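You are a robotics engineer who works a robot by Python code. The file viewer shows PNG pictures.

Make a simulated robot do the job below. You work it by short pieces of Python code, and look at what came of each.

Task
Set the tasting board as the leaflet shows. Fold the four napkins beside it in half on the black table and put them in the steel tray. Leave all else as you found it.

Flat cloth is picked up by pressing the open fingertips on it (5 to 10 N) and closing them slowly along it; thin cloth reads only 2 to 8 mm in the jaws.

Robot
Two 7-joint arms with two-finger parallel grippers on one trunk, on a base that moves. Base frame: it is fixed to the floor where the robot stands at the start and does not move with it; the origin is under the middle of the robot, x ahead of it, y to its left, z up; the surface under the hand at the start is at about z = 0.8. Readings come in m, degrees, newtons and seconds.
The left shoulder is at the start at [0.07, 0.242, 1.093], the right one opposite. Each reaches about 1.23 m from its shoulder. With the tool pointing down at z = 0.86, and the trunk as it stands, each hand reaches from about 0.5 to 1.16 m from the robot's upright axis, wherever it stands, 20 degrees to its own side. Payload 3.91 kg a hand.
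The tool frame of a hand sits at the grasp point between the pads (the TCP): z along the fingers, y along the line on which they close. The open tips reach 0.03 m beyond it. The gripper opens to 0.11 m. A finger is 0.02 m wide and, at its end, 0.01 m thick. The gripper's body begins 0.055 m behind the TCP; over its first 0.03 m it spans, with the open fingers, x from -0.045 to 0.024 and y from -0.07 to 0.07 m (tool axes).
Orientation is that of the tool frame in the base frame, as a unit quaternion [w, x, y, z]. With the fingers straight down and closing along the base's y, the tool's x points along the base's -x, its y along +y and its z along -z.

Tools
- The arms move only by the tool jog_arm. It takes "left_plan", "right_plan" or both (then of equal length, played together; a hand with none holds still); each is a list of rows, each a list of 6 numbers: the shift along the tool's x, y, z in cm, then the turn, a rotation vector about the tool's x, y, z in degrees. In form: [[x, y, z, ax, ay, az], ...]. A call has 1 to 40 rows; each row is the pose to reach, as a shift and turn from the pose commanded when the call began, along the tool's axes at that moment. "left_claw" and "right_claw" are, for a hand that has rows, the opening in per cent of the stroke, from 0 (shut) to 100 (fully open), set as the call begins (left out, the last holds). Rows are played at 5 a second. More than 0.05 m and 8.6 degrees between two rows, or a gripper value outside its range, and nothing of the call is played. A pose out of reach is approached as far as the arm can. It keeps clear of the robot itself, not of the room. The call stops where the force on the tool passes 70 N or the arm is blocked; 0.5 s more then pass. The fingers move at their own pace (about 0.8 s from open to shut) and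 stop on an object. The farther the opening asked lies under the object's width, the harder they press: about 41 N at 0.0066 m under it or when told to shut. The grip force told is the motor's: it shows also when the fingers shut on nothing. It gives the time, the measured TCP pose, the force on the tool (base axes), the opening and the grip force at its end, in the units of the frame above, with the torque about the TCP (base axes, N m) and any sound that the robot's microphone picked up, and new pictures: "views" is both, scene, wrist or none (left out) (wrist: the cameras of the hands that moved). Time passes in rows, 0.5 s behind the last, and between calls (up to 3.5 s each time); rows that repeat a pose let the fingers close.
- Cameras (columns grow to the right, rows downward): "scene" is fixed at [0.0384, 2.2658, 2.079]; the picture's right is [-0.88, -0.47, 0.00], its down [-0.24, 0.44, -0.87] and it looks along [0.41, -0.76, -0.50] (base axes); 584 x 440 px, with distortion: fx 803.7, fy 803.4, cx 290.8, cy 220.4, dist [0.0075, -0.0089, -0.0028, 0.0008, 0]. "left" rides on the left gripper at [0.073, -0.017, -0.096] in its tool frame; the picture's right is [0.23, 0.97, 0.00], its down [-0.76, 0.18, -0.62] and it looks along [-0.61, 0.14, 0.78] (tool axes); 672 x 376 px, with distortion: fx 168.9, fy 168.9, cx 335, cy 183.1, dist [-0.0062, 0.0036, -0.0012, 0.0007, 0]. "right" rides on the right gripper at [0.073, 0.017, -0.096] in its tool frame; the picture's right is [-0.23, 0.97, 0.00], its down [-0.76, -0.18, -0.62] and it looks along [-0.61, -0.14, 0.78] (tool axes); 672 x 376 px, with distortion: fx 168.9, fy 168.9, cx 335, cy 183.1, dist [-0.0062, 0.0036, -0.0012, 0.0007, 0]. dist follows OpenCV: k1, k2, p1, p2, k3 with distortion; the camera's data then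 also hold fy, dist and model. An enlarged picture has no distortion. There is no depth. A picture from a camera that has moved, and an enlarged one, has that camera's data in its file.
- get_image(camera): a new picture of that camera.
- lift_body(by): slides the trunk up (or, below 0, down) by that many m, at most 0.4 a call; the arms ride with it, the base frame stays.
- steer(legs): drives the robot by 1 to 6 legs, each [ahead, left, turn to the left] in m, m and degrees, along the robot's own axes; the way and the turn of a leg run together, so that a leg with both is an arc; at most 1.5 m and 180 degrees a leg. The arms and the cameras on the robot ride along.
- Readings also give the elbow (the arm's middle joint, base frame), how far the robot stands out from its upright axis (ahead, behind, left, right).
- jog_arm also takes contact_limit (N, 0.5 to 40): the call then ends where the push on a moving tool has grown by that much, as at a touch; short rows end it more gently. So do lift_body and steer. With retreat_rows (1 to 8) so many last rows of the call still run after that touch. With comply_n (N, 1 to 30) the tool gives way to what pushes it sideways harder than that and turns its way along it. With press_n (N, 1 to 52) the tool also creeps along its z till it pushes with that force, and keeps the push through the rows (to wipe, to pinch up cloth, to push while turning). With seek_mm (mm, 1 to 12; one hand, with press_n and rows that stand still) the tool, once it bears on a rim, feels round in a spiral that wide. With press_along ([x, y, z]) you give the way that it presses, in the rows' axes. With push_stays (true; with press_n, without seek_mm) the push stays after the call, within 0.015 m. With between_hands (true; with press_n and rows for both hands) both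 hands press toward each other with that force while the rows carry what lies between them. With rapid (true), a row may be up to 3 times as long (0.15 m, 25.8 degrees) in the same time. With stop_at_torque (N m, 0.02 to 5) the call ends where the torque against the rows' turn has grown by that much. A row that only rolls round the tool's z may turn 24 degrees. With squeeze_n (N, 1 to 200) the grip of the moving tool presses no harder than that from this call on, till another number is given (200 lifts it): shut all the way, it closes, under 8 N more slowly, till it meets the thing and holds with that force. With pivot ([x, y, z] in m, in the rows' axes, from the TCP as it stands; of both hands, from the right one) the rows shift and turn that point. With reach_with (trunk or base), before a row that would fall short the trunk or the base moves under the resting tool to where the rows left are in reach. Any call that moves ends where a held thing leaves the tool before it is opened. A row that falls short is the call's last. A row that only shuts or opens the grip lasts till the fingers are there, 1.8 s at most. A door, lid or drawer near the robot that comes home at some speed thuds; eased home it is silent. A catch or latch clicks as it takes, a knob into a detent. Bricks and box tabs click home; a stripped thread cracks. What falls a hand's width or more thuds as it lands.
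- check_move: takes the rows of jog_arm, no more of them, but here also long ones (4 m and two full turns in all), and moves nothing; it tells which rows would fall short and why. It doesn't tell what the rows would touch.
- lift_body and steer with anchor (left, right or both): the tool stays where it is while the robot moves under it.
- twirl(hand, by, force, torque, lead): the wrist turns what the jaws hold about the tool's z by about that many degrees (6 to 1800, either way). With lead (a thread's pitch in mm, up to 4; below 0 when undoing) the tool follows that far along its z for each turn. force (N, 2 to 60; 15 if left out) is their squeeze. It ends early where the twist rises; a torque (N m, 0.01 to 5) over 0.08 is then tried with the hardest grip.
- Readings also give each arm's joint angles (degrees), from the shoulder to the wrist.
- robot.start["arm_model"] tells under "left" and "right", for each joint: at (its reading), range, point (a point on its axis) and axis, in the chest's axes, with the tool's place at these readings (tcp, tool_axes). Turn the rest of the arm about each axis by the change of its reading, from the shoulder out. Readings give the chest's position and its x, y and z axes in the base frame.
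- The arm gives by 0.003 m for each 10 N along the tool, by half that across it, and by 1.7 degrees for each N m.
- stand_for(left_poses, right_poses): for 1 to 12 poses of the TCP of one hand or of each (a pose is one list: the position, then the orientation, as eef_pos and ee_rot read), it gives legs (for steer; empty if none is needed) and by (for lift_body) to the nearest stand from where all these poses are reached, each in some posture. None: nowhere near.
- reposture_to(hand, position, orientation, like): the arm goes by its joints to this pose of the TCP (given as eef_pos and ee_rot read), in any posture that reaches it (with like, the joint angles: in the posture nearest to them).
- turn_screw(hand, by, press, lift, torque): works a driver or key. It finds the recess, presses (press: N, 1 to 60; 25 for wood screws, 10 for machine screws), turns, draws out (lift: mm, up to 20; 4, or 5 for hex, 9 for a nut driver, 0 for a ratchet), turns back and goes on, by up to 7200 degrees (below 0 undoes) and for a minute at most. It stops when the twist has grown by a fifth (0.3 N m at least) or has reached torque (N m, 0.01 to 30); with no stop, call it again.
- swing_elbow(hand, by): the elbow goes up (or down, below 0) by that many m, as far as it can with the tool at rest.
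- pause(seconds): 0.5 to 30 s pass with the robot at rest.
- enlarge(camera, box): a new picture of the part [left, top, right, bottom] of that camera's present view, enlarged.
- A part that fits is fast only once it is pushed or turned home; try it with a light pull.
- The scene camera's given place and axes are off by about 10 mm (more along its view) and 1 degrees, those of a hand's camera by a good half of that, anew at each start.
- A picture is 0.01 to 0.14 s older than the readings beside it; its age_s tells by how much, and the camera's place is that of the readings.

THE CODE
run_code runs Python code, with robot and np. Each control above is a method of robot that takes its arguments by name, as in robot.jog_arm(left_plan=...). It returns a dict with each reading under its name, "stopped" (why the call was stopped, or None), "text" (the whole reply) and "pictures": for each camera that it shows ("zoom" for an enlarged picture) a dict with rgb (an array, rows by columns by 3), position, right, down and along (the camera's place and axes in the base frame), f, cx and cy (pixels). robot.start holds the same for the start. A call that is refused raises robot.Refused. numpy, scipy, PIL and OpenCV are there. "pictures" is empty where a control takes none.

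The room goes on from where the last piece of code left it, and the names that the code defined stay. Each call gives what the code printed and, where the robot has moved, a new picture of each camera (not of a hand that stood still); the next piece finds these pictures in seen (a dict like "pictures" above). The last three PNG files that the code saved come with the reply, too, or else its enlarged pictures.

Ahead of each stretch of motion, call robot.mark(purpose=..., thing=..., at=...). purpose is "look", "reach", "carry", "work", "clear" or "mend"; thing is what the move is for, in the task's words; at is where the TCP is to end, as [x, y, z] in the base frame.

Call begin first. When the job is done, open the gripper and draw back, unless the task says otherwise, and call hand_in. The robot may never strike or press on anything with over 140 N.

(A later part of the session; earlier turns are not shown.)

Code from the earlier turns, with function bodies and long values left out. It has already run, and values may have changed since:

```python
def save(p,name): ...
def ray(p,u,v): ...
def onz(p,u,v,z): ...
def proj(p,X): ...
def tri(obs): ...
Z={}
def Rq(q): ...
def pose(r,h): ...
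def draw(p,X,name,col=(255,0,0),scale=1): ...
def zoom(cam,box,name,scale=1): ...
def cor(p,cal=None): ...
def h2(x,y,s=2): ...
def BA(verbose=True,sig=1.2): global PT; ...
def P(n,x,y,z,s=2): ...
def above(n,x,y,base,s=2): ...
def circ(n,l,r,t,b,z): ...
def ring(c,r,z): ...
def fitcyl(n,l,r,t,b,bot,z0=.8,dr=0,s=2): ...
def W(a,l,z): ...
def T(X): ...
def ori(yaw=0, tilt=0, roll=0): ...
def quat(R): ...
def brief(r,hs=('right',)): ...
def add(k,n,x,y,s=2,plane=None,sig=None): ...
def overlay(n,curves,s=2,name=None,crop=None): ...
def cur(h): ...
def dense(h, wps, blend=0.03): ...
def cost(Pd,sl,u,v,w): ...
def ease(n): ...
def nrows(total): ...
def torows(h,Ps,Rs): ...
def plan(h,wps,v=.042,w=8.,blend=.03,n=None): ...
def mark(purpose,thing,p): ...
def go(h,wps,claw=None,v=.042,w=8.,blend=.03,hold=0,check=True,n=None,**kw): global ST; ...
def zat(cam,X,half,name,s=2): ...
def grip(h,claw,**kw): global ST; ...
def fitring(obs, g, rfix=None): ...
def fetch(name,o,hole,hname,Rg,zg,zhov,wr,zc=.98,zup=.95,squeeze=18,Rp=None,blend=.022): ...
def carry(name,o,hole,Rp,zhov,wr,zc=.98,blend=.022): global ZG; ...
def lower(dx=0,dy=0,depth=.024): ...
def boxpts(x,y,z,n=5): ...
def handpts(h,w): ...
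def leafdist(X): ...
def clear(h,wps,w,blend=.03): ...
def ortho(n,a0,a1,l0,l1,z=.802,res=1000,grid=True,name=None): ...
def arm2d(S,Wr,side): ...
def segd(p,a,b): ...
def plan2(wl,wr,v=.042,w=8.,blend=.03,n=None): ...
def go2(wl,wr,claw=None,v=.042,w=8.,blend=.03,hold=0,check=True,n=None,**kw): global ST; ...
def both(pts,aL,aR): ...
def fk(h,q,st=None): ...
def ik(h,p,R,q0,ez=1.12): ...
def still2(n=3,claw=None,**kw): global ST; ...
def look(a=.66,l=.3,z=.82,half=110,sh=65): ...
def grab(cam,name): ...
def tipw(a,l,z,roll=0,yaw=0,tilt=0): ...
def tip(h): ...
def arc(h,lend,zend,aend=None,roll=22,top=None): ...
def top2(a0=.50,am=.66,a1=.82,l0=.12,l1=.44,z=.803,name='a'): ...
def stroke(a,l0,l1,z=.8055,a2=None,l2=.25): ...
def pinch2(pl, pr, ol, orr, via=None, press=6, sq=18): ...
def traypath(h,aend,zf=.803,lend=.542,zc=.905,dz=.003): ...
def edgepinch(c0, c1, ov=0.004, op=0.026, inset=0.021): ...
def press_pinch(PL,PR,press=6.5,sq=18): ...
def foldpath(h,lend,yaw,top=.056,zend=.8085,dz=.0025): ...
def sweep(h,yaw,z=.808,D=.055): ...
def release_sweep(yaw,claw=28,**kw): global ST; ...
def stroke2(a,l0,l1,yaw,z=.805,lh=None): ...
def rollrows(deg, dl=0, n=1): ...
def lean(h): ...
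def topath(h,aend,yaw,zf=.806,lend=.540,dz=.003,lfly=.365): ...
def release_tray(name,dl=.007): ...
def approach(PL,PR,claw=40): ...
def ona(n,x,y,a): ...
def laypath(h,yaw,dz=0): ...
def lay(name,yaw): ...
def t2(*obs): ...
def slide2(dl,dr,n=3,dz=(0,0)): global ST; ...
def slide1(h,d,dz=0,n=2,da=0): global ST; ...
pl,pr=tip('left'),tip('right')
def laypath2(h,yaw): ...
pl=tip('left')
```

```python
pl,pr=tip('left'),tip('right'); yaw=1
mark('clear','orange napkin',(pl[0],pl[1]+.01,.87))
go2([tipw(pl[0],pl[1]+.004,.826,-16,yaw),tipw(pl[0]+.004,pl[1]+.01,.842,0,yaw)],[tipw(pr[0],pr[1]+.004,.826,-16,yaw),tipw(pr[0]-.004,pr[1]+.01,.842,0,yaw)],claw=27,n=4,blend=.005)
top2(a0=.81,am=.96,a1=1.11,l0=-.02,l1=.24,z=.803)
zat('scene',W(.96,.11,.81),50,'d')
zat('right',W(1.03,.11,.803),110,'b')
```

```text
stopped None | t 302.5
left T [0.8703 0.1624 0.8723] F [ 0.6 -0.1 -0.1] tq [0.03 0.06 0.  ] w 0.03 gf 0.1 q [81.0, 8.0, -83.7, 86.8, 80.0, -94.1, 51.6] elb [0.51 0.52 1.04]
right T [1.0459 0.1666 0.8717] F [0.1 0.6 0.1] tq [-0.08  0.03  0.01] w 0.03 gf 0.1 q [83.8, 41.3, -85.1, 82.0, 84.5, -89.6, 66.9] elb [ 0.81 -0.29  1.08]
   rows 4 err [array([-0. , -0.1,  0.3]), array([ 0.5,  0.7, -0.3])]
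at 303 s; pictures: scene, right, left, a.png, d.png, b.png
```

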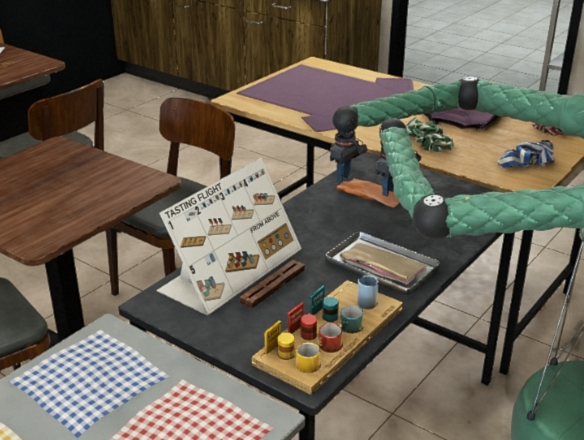

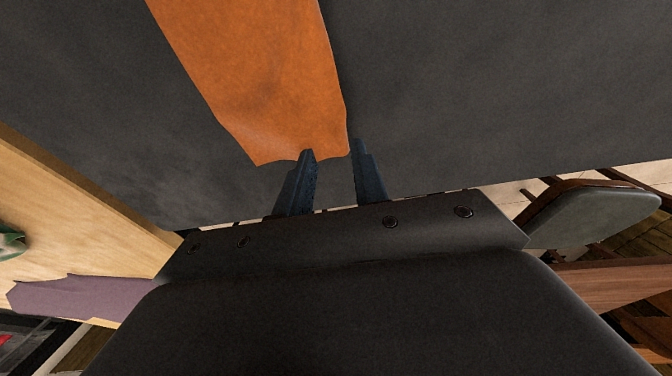

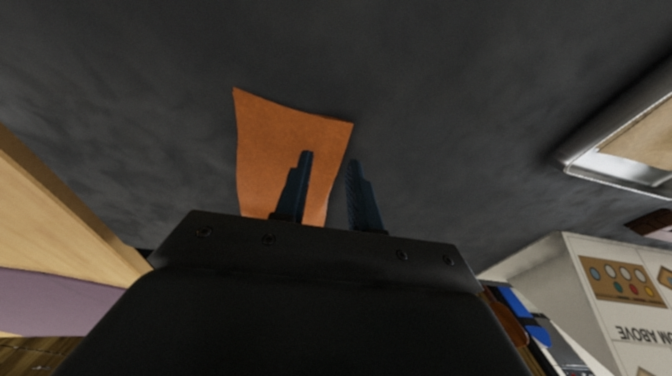

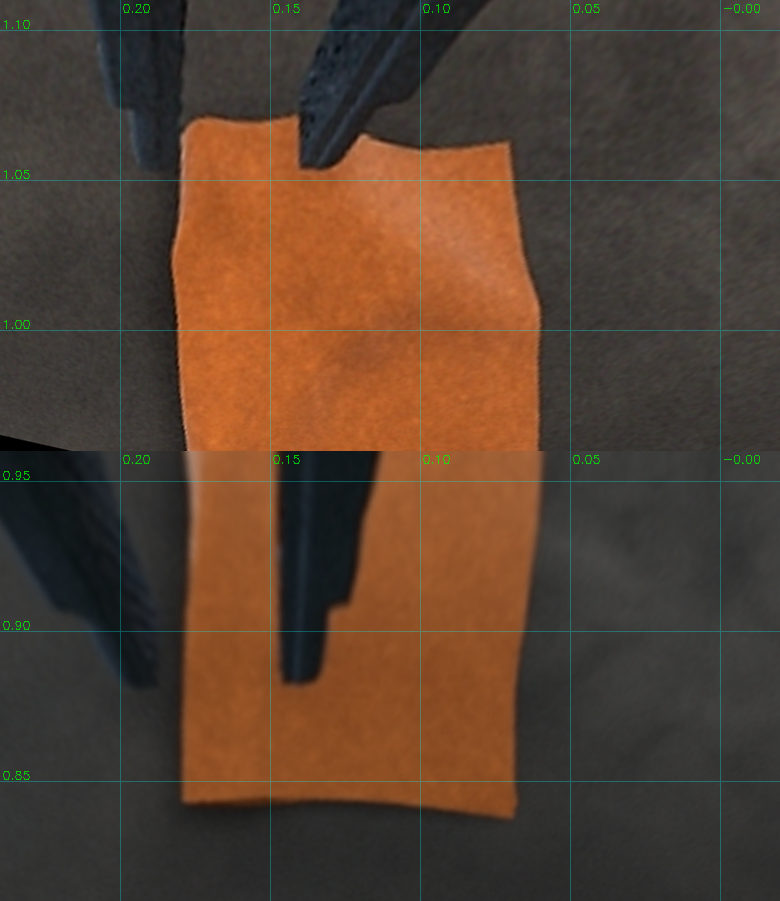

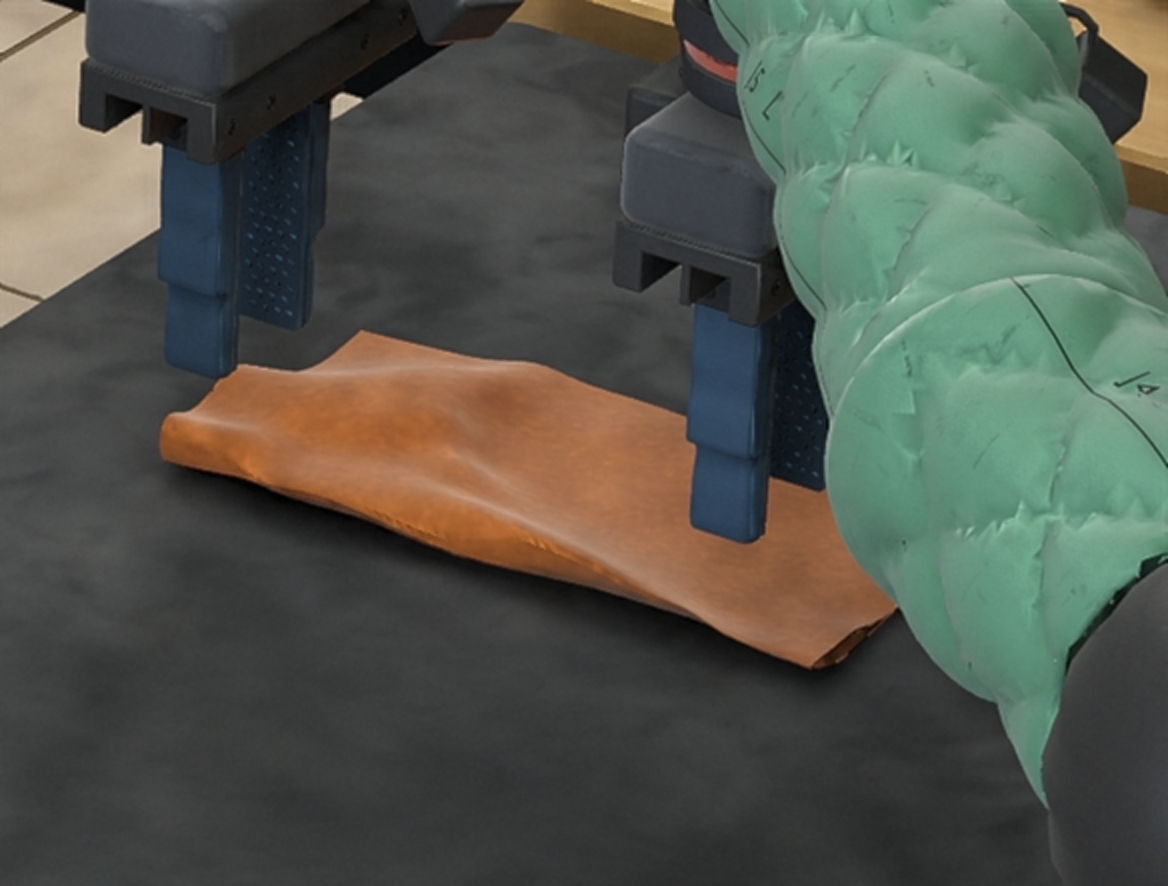

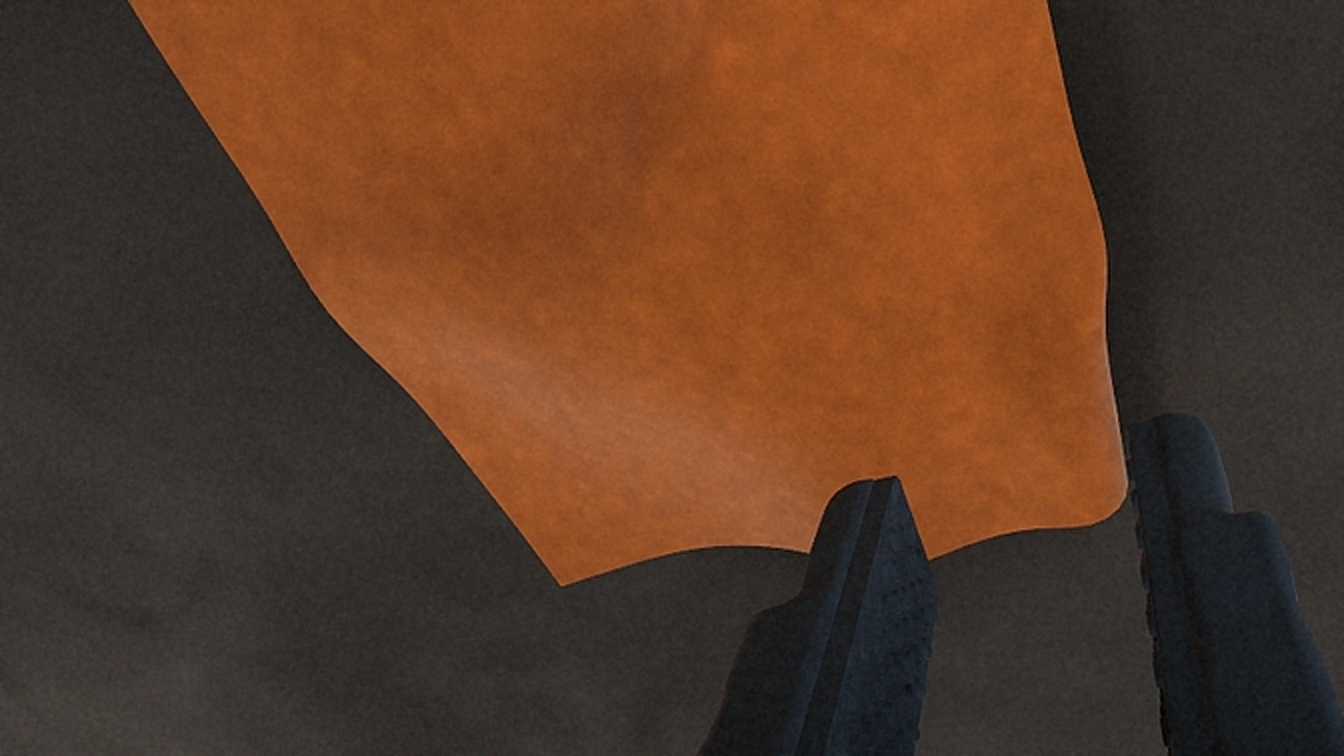

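```python
print('hem bump',t2(('d',520,360),('b',330,312)))
print('far corner',t2(('d',360,331),('b',562,586)))
print('fold far',t2(('d',165,420),('b',1115,512)))
zat('left',W(.86,.125,.803),75,'c')
zat('scene',W(1.03,.125,.81),24,'e')
```

```text
hem bump (array([1.0086, 0.066 , 0.8071]), array([0.0024, 0.0024]))
far corner (array([1.0654, 0.0691, 0.8   ]), array([0.0007, 0.0007]))
fold far (array([1.0643, 0.1774, 0.814 ]), array([0.0008, 0.0008]))
at 303 s; pictures: c.png, e.png
```

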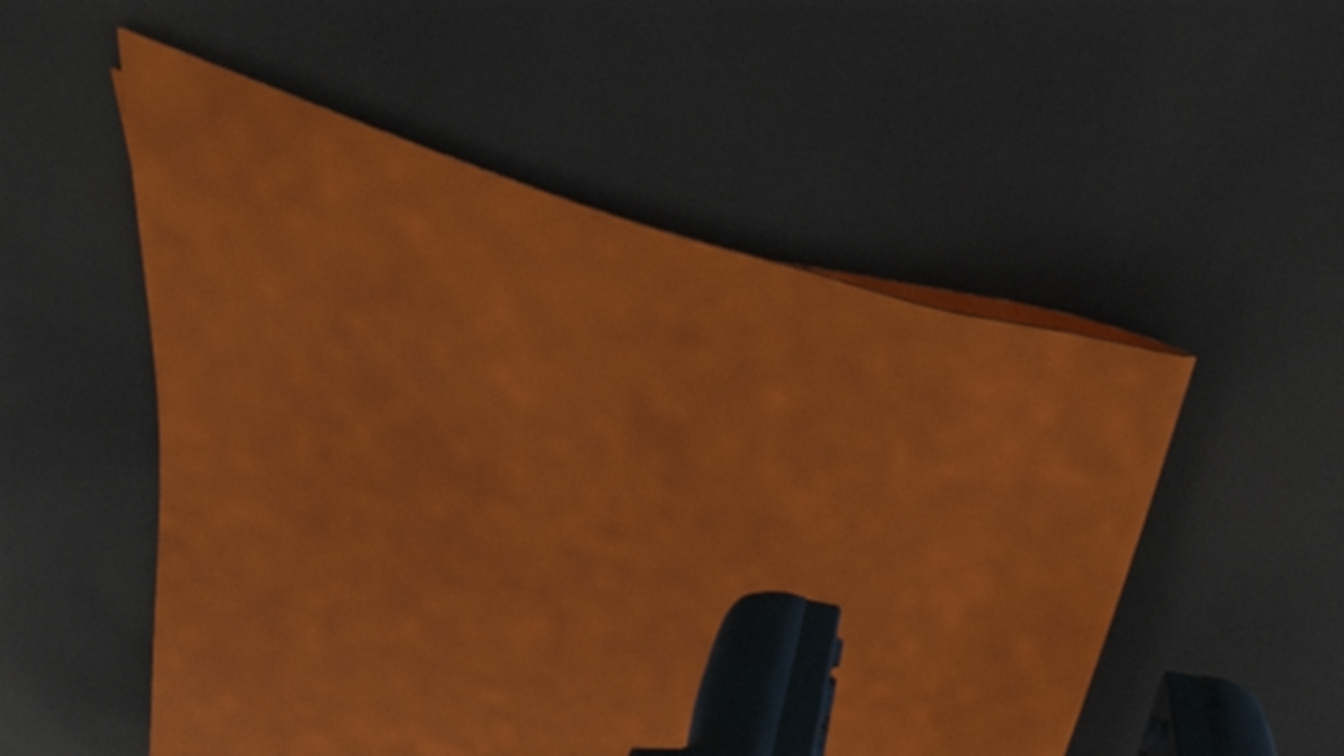

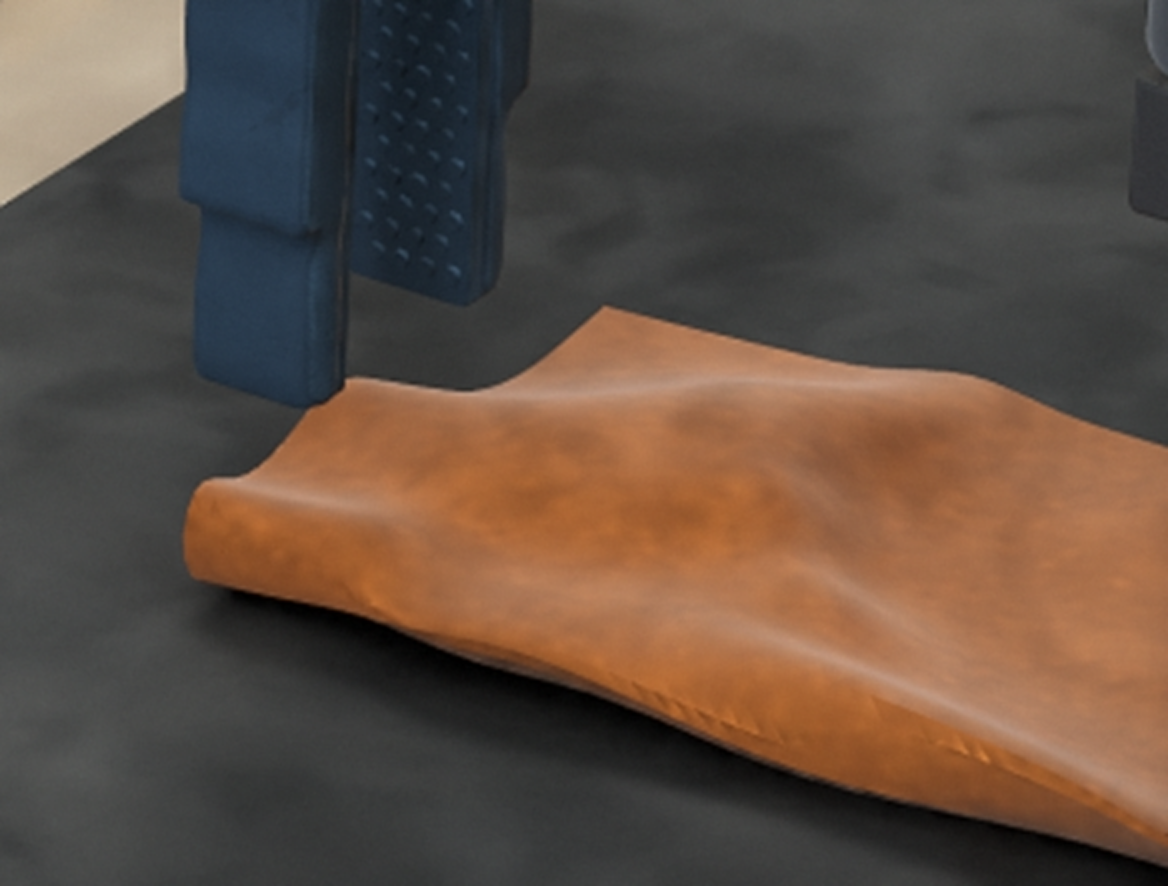

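```python
def ona2(n,x,y,a):
    o,d=ray(cor(Z[n]),*h2(x,y,2)); t=(a-T(o)[0])/T(d)[0]; return T(o+t*d)
def onl2(n,x,y,l):
    o,d=ray(cor(Z[n]),*h2(x,y,2)); t=(l-T(o)[1])/T(d)[1]; return T(o+t*d)
for a in(1.062,1.066,1.07): print(a,ona2('e',345,380,a),ona2('e',205,480,a),ona2('e',190,575,a))
print('near fold',t2(('d',815,668),('c',1194,357)))
print('mid loop',onl2('e',800,625,.165),onl2('e',800,775,.176))
```

```text
1.062 [1.062  0.144  0.8195] [1.062  0.1795 0.818 ] [1.062  0.1826 0.8042]
1.066 [1.066  0.1378 0.8157] [1.066  0.1734 0.8143] [1.066  0.1765 0.8004]
1.07 [1.07   0.1316 0.812 ] [1.07   0.1673 0.8106] [1.07   0.1704 0.7967]
near fold (array([0.8424, 0.1788, 0.8049]), array([0.0005, 0.0005]))
mid loop [0.9719 0.165  0.8172] [0.964  0.176  0.8007]
at 303 s; pictures: none, as the robot has not moved
```

```python
mark('reach','orange napkin',(.868,.160,.832))
PL=(.868,.1695); PR=(1.041,.1690)
go2([tipw(*PL,.828,-4),tipw(*PL,.8055,-4)],[tipw(*PR,.828,-4),tipw(*PR,.8055,-4)],v=.02,blend=.02,claw=.028/.0011)
still2(4,press_n=5.5)
top2(a0=.81,am=.96,a1=1.11,l0=.02,l1=.24,z=.803)
zat('left',W(.868,.165,.803),45,'c')
zat('right',W(1.04,.165,.803),45,'b')
```

```text
stopped None | t 304.4
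left T [0.8679 0.1711 0.8357] F [ 0.7 -0.3 -0.3] tq [0.05 0.05 0.  ] w 0.027 gf 0.0 q [78.0, 9.6, -83.7, 86.6, 80.0, -90.3, 48.6] elb [0.5  0.53 1.01]
right T [1.0404 0.1706 0.8357] F [0.1 0.2 0. ] tq [-0.02  0.01  0.  ] w 0.0272 gf 0.0 q [82.3, 39.6, -86.8, 80.8, 82.3, -90.7, 68.4] elb [ 0.81 -0.27  1.06]
   rows 4 err [array([-0.1, -0.5,  0.3]), array([-0.6, -0.5,  0.3])]
stopped None | t 305.4
left T [0.8679 0.1705 0.8313] F [1.  0.6 7.7] tq [0.18 0.07 0.  ] w 0.027 gf 0.0 q [77.7, 9.5, -83.9, 86.4, 79.5, -90.1, 48.5] elb [0.5  0.53 1.01]
right T [1.0401 0.1702 0.8315] F [1.2 0.1 4.9] tq [ 0.07 -0.02 -0.02] w 0.027 gf 0.0 q [81.9, 39.6, -86.8, 80.6, 82.1, -90.3, 68.3] elb [ 0.81 -0.27  1.06]
at 306 s; pictures: scene, right, left, a.png, c.png, b.png
```

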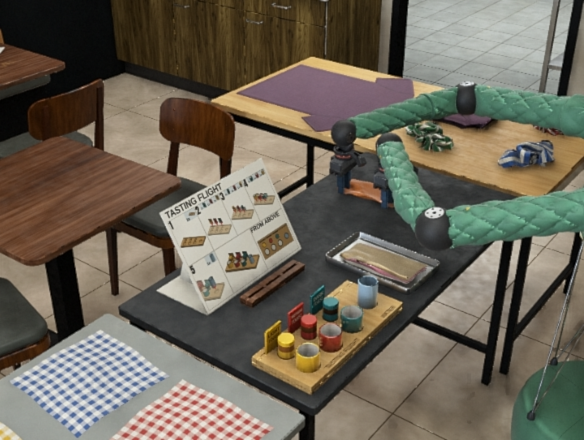

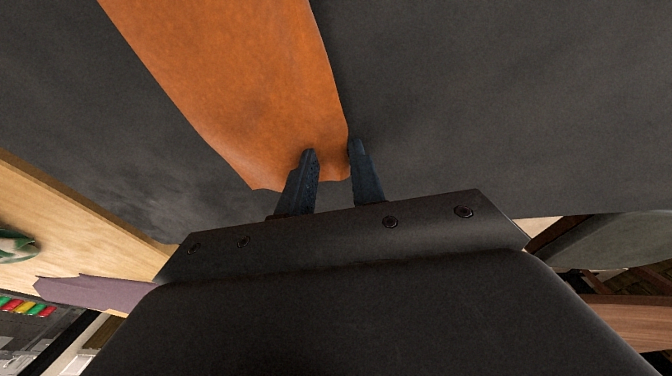

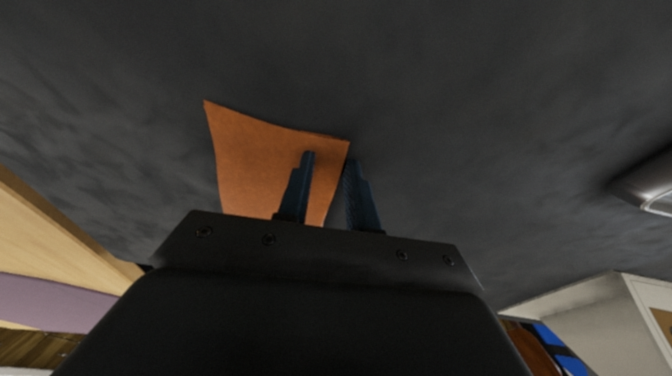

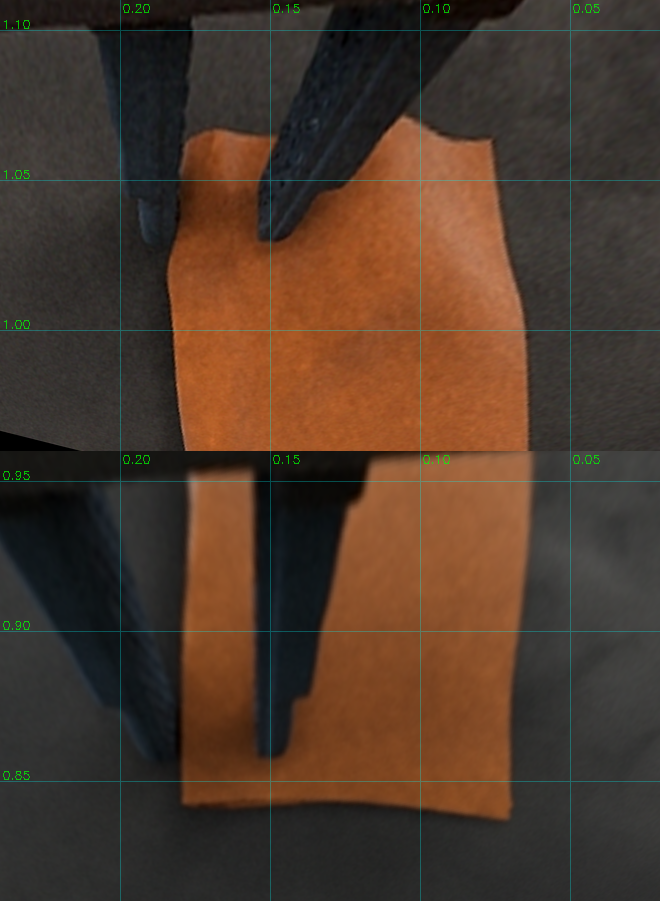

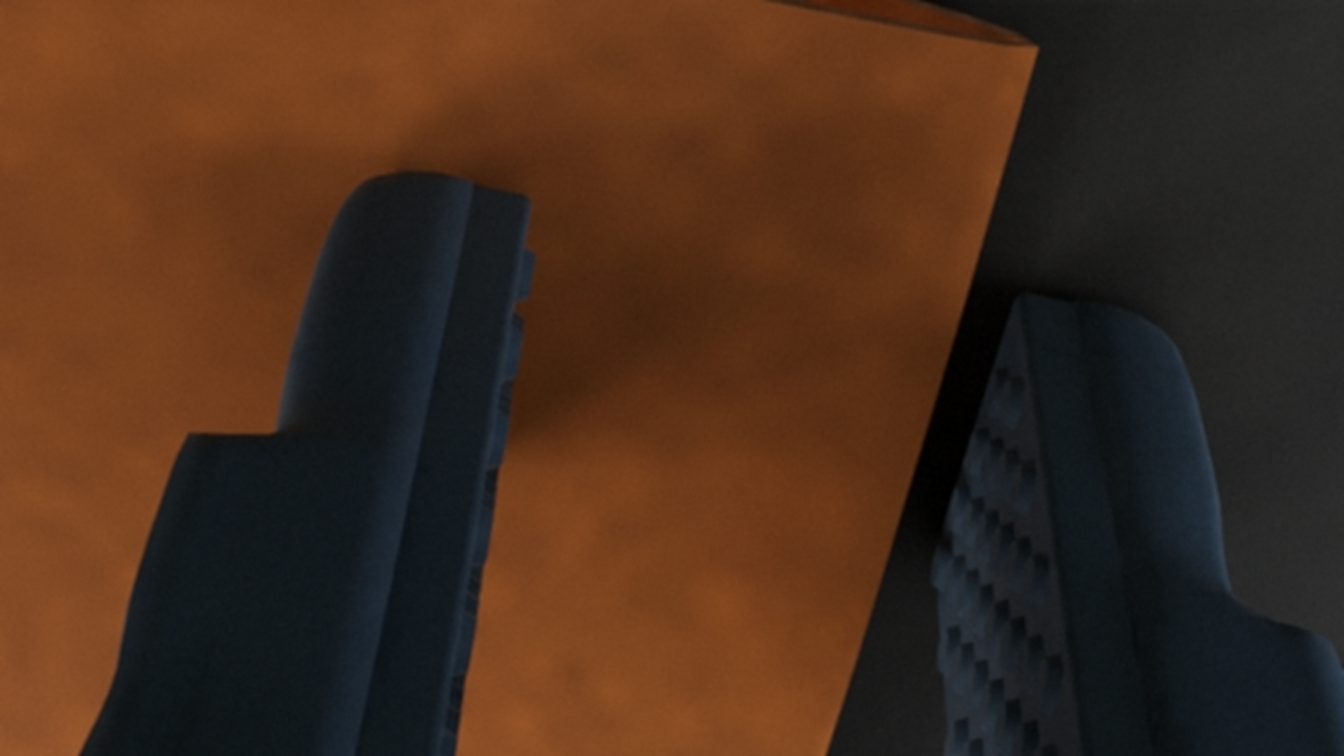

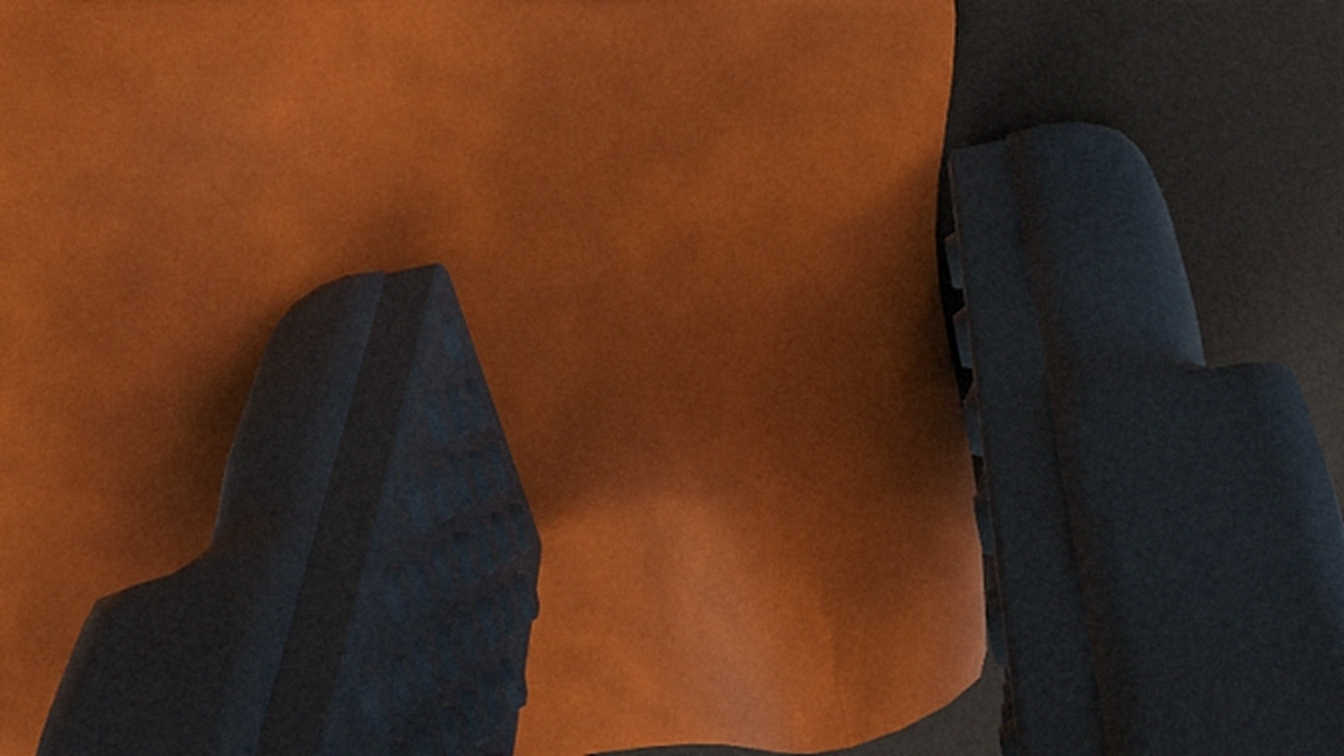

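```python
rows=[[0,-1.1*min(i+1,6)/6,0,0,0,0] for i in range(8)]
ST=robot.jog_arm(left_plan=rows,right_plan=rows,left_claw=0,right_claw=0,press_n=5.5,squeeze_n=18); brief(ST,('left','right'))
top2(a0=.81,am=.96,a1=1.11,l0=.02,l1=.24,z=.803)
zat('left',W(.868,.13,.803),90,'c')
zat('right',W(1.03,.13,.803),90,'b')
```

```text
stopped None | t 307.3
left T [0.8682 0.1589 0.8312] F [ 0.  -0.3  5.6] tq [-0.05  0.13  0.01] w 0.0018 gf 41.4 q [77.5, 8.5, -83.8, 86.0, 79.6, -90.3, 49.1] elb [0.5  0.52 1.01]
right T [1.0401 0.16   0.8309] F [0.5 3.5 4.4] tq [ 0.05  0.03 -0.04] w 0.0086 gf 15.3 q [81.7, 40.6, -86.5, 81.5, 81.9, -90.2, 67.9] elb [ 0.81 -0.28  1.06]
at 307 s; pictures: scene, right, left, a.png, c.png, b.png
```

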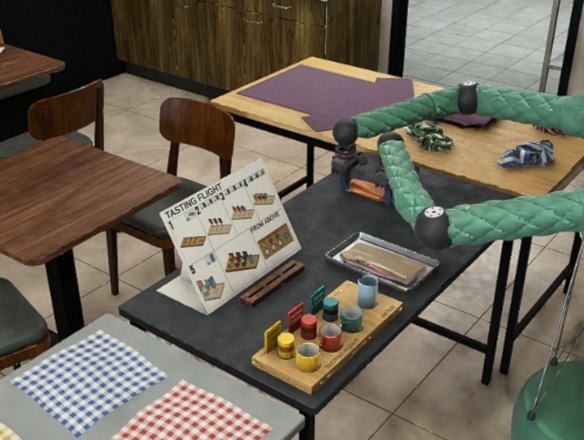

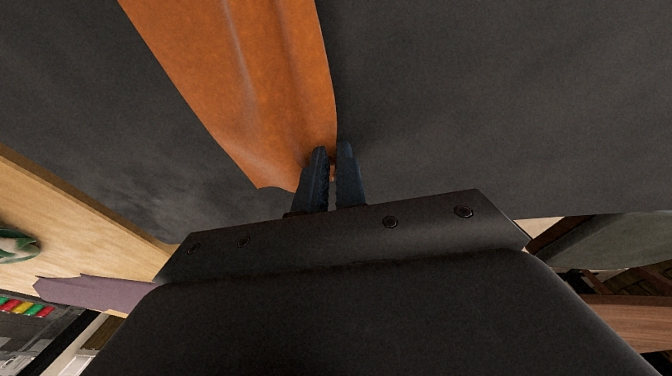

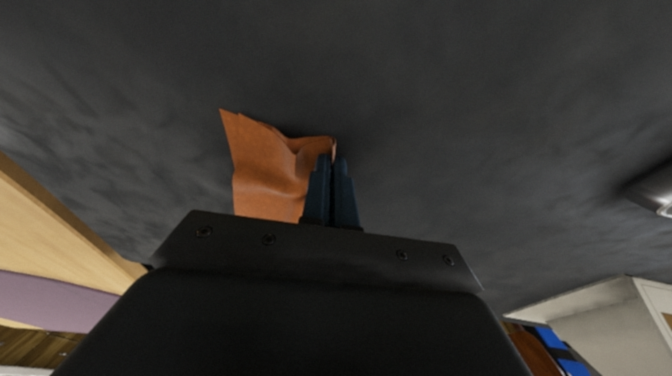

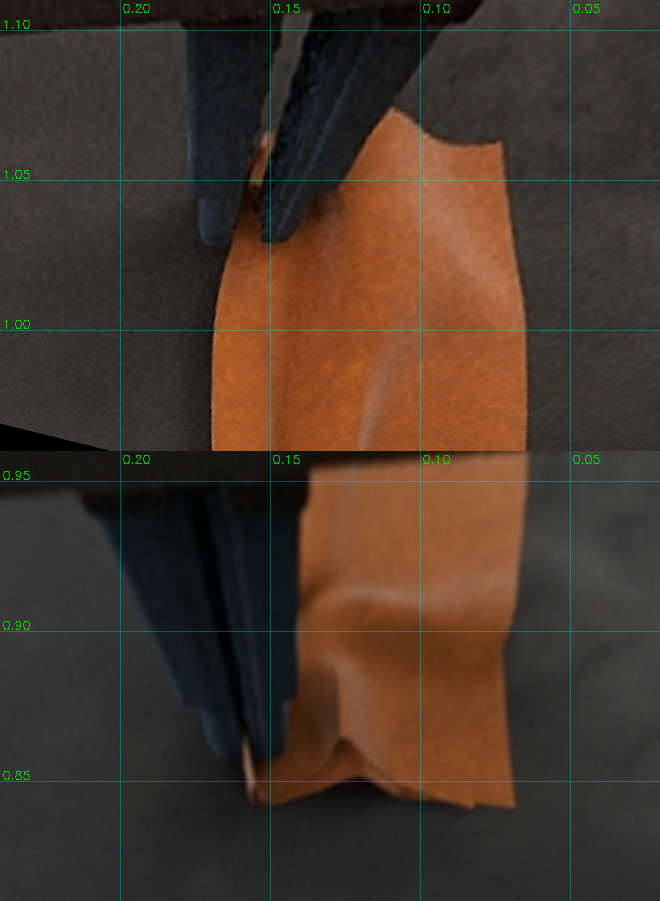

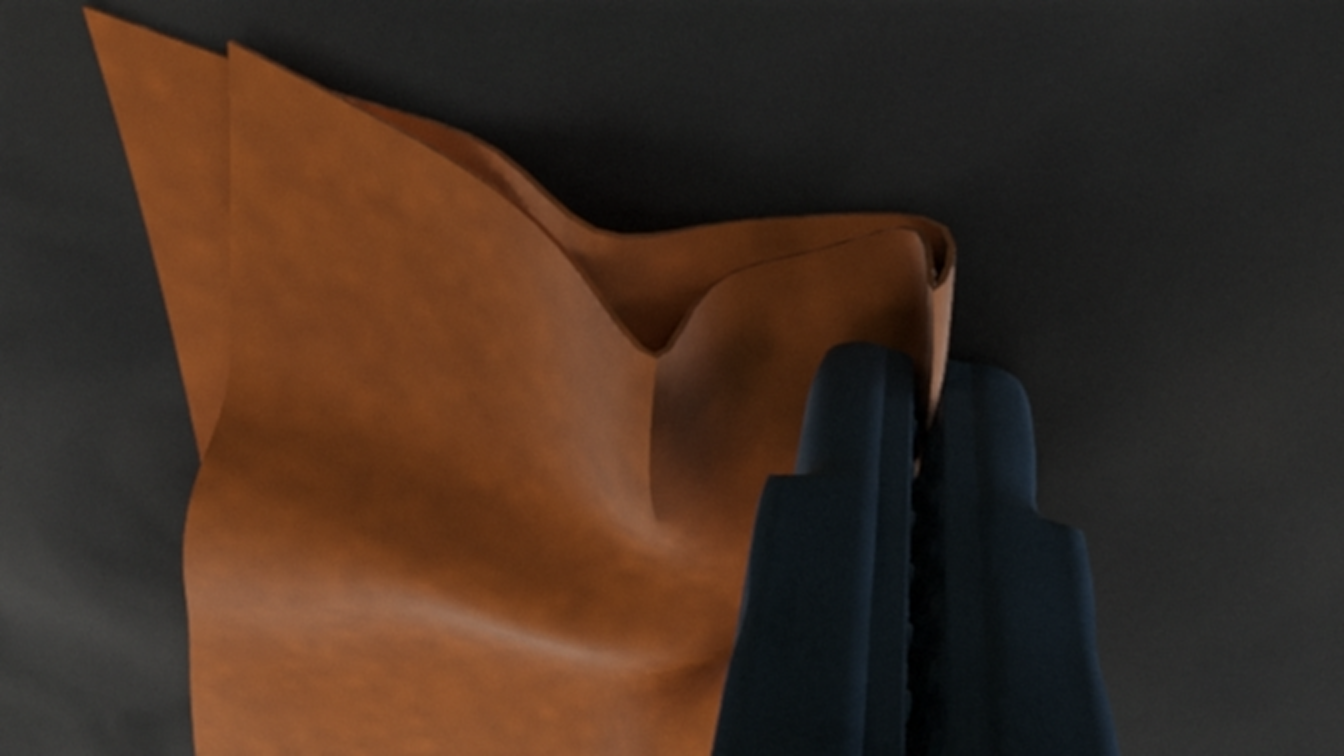

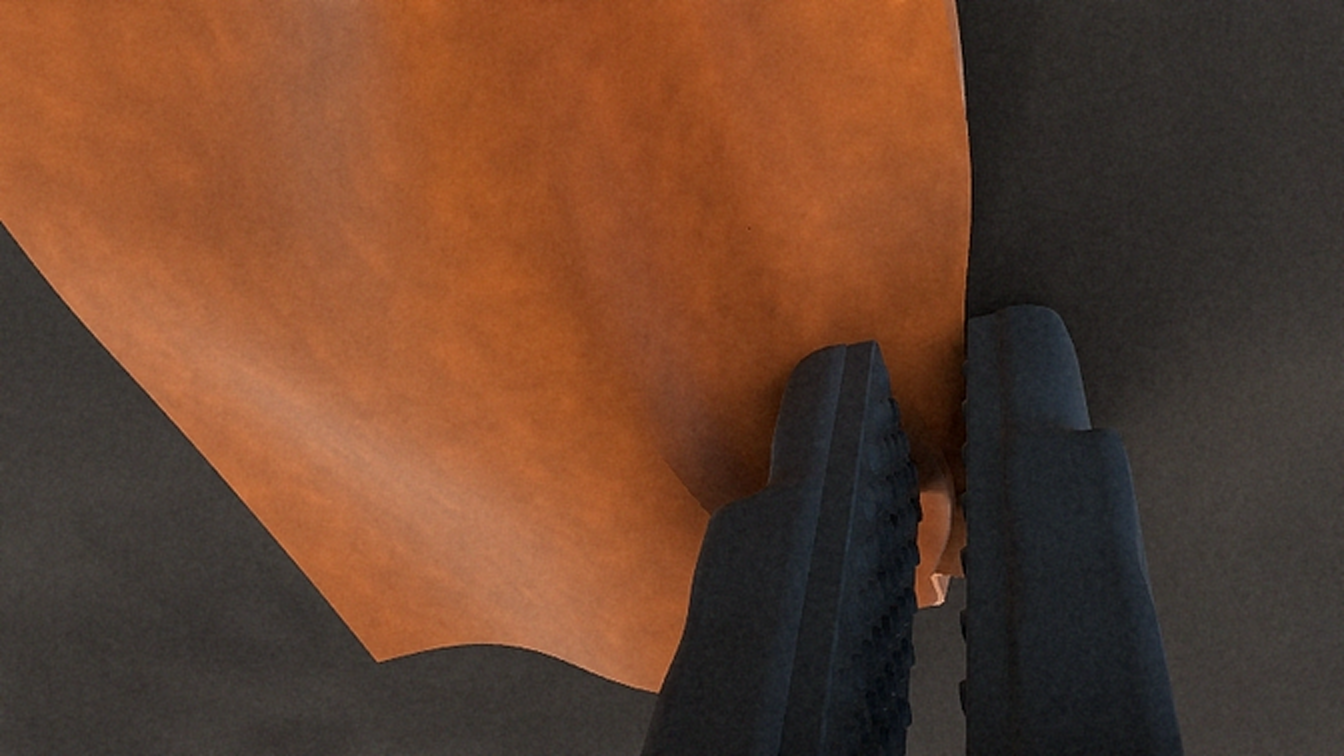

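```python
ST=robot.pause(seconds=.5); brief(ST,('left','right'))
zat('scene',W(.96,.12,.81),45,'d')
zat('right',W(1.04,.155,.81),40,'b')
```

```text
stopped None | t 307.8
left T [0.8683 0.1589 0.8311] F [ 0.3 -0.4  6.8] tq [-0.04  0.11  0.01] w 0.002 gf 17.0 q [77.5, 8.5, -83.7, 85.9, 79.8, -90.4, 49.0] elb [0.5  0.52 1.01]
right T [1.0402 0.1598 0.8309] F [0.9 1.6 6. ] tq [ 0.03 -0.01 -0.04] w 0.007 gf 23.8 q [81.6, 40.5, -86.4, 81.2, 82.2, -90.4, 67.7] elb [ 0.81 -0.28  1.06]
at 308 s; pictures: scene, d.png, b.png
```

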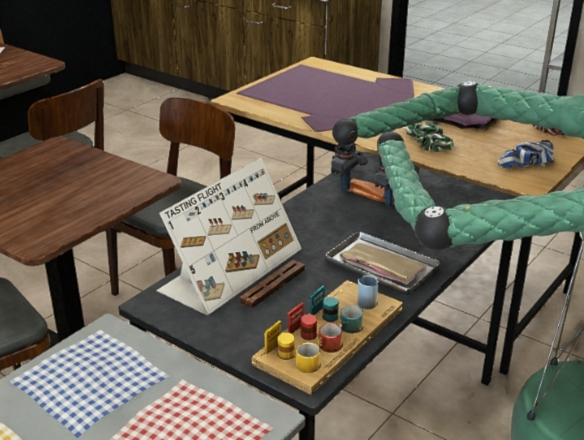

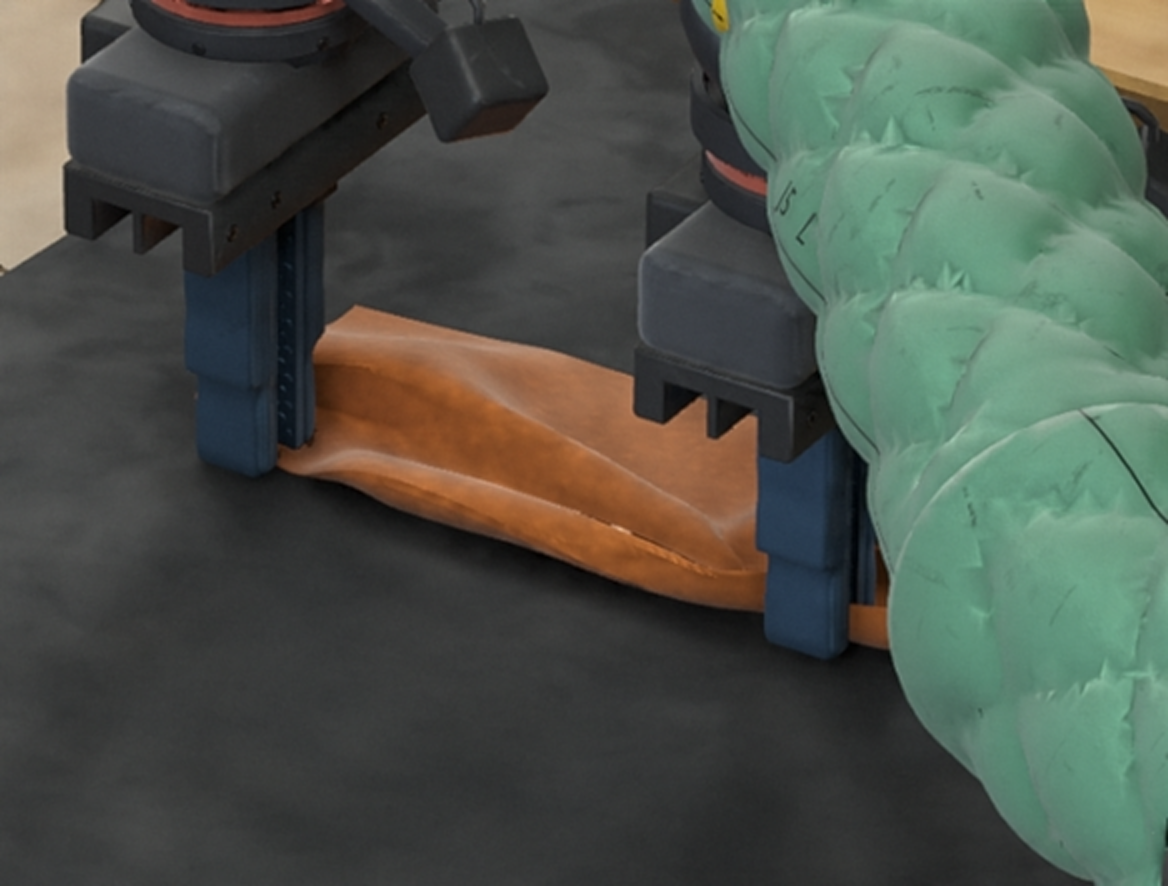

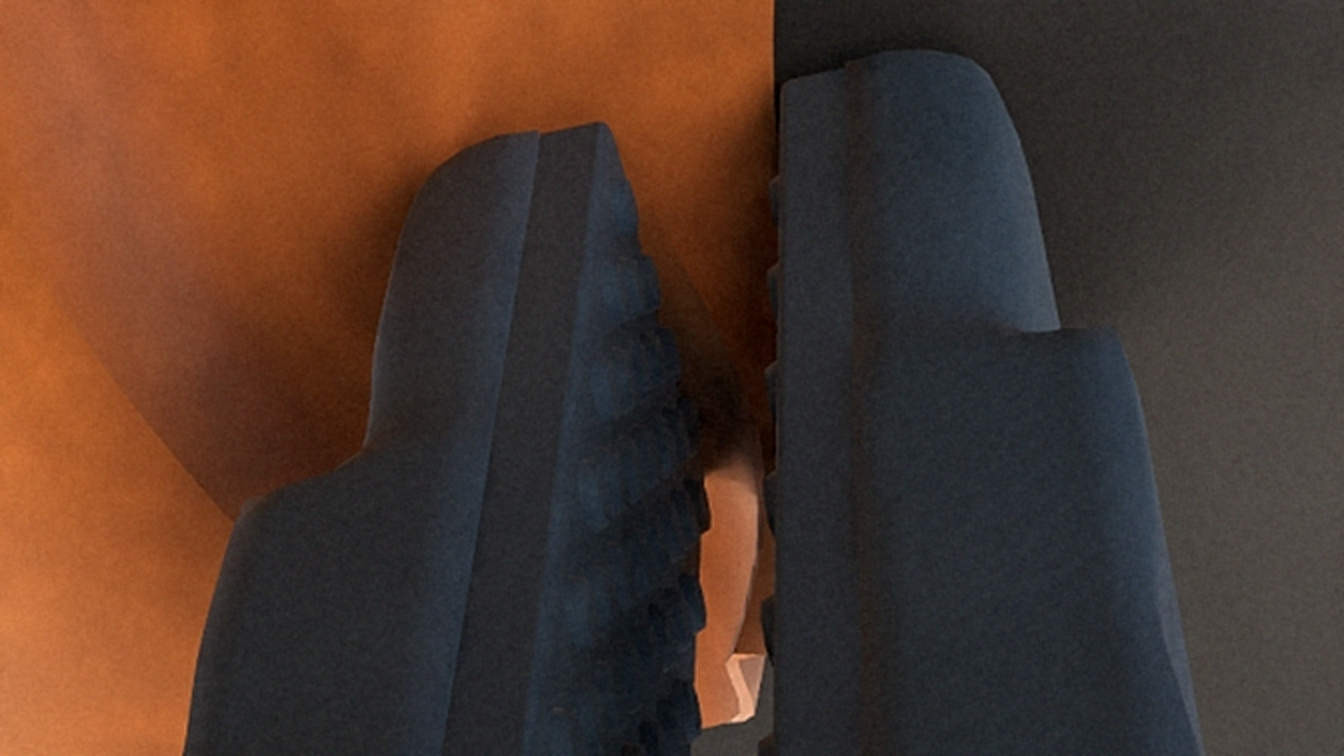

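```python
pl,pr=tip('left'),tip('right'); sep=np.linalg.norm((pl-pr)[:2])-.0012; print(sep)
aL=.606
def flypath(p,aend):
    pts=[(p[0],p[1],.855,-3),(p[0]+(aend-p[0])*.1,p[1]+.01,.925,-2),(aend+.02,.30,.925,-2),(aend,.355,.922,-3)]
    return [tipw(a,l,z,r,0) for a,l,z,r in pts]
mark('carry','orange napkin',(aL,.545,.863))
go2(flypath(pl,aL),flypath(pr,aL+sep),v=.028,blend=.025)
zat('scene',W(.70,.37,.87),55,'d')
zat('right',W(.77,.355,.88),70,'b')
zat('left',W(.60,.355,.87),55,'c')
```

```text
0.17088851522471224
stopped None | t 312.5
left T [0.6054 0.3578 0.9485] F [ 0.9 -0.3 -0.5] tq [0.02 0.05 0.  ] w 0.002 gf 17.4 q [79.7, 42.2, -75.3, 124.3, 88.9, -98.3, 53.6] elb [0.27 0.73 1.05]
right T [0.7778 0.3564 0.948 ] F [-0.2  0.2 -0.2] tq [-0.02  0.01 -0.01] w 0.0024 gf 17.4 q [87.0, 25.6, -83.5, 98.5, 87.8, -98.4, 100.2] elb [ 0.82 -0.14  1.1 ]
   rows 17 err [array([-0.6,  1.3, -3.5]), array([ 0.9, -0.2, -4. ])]
at 313 s; pictures: scene, right, left, d.png, b.png, c.png
```

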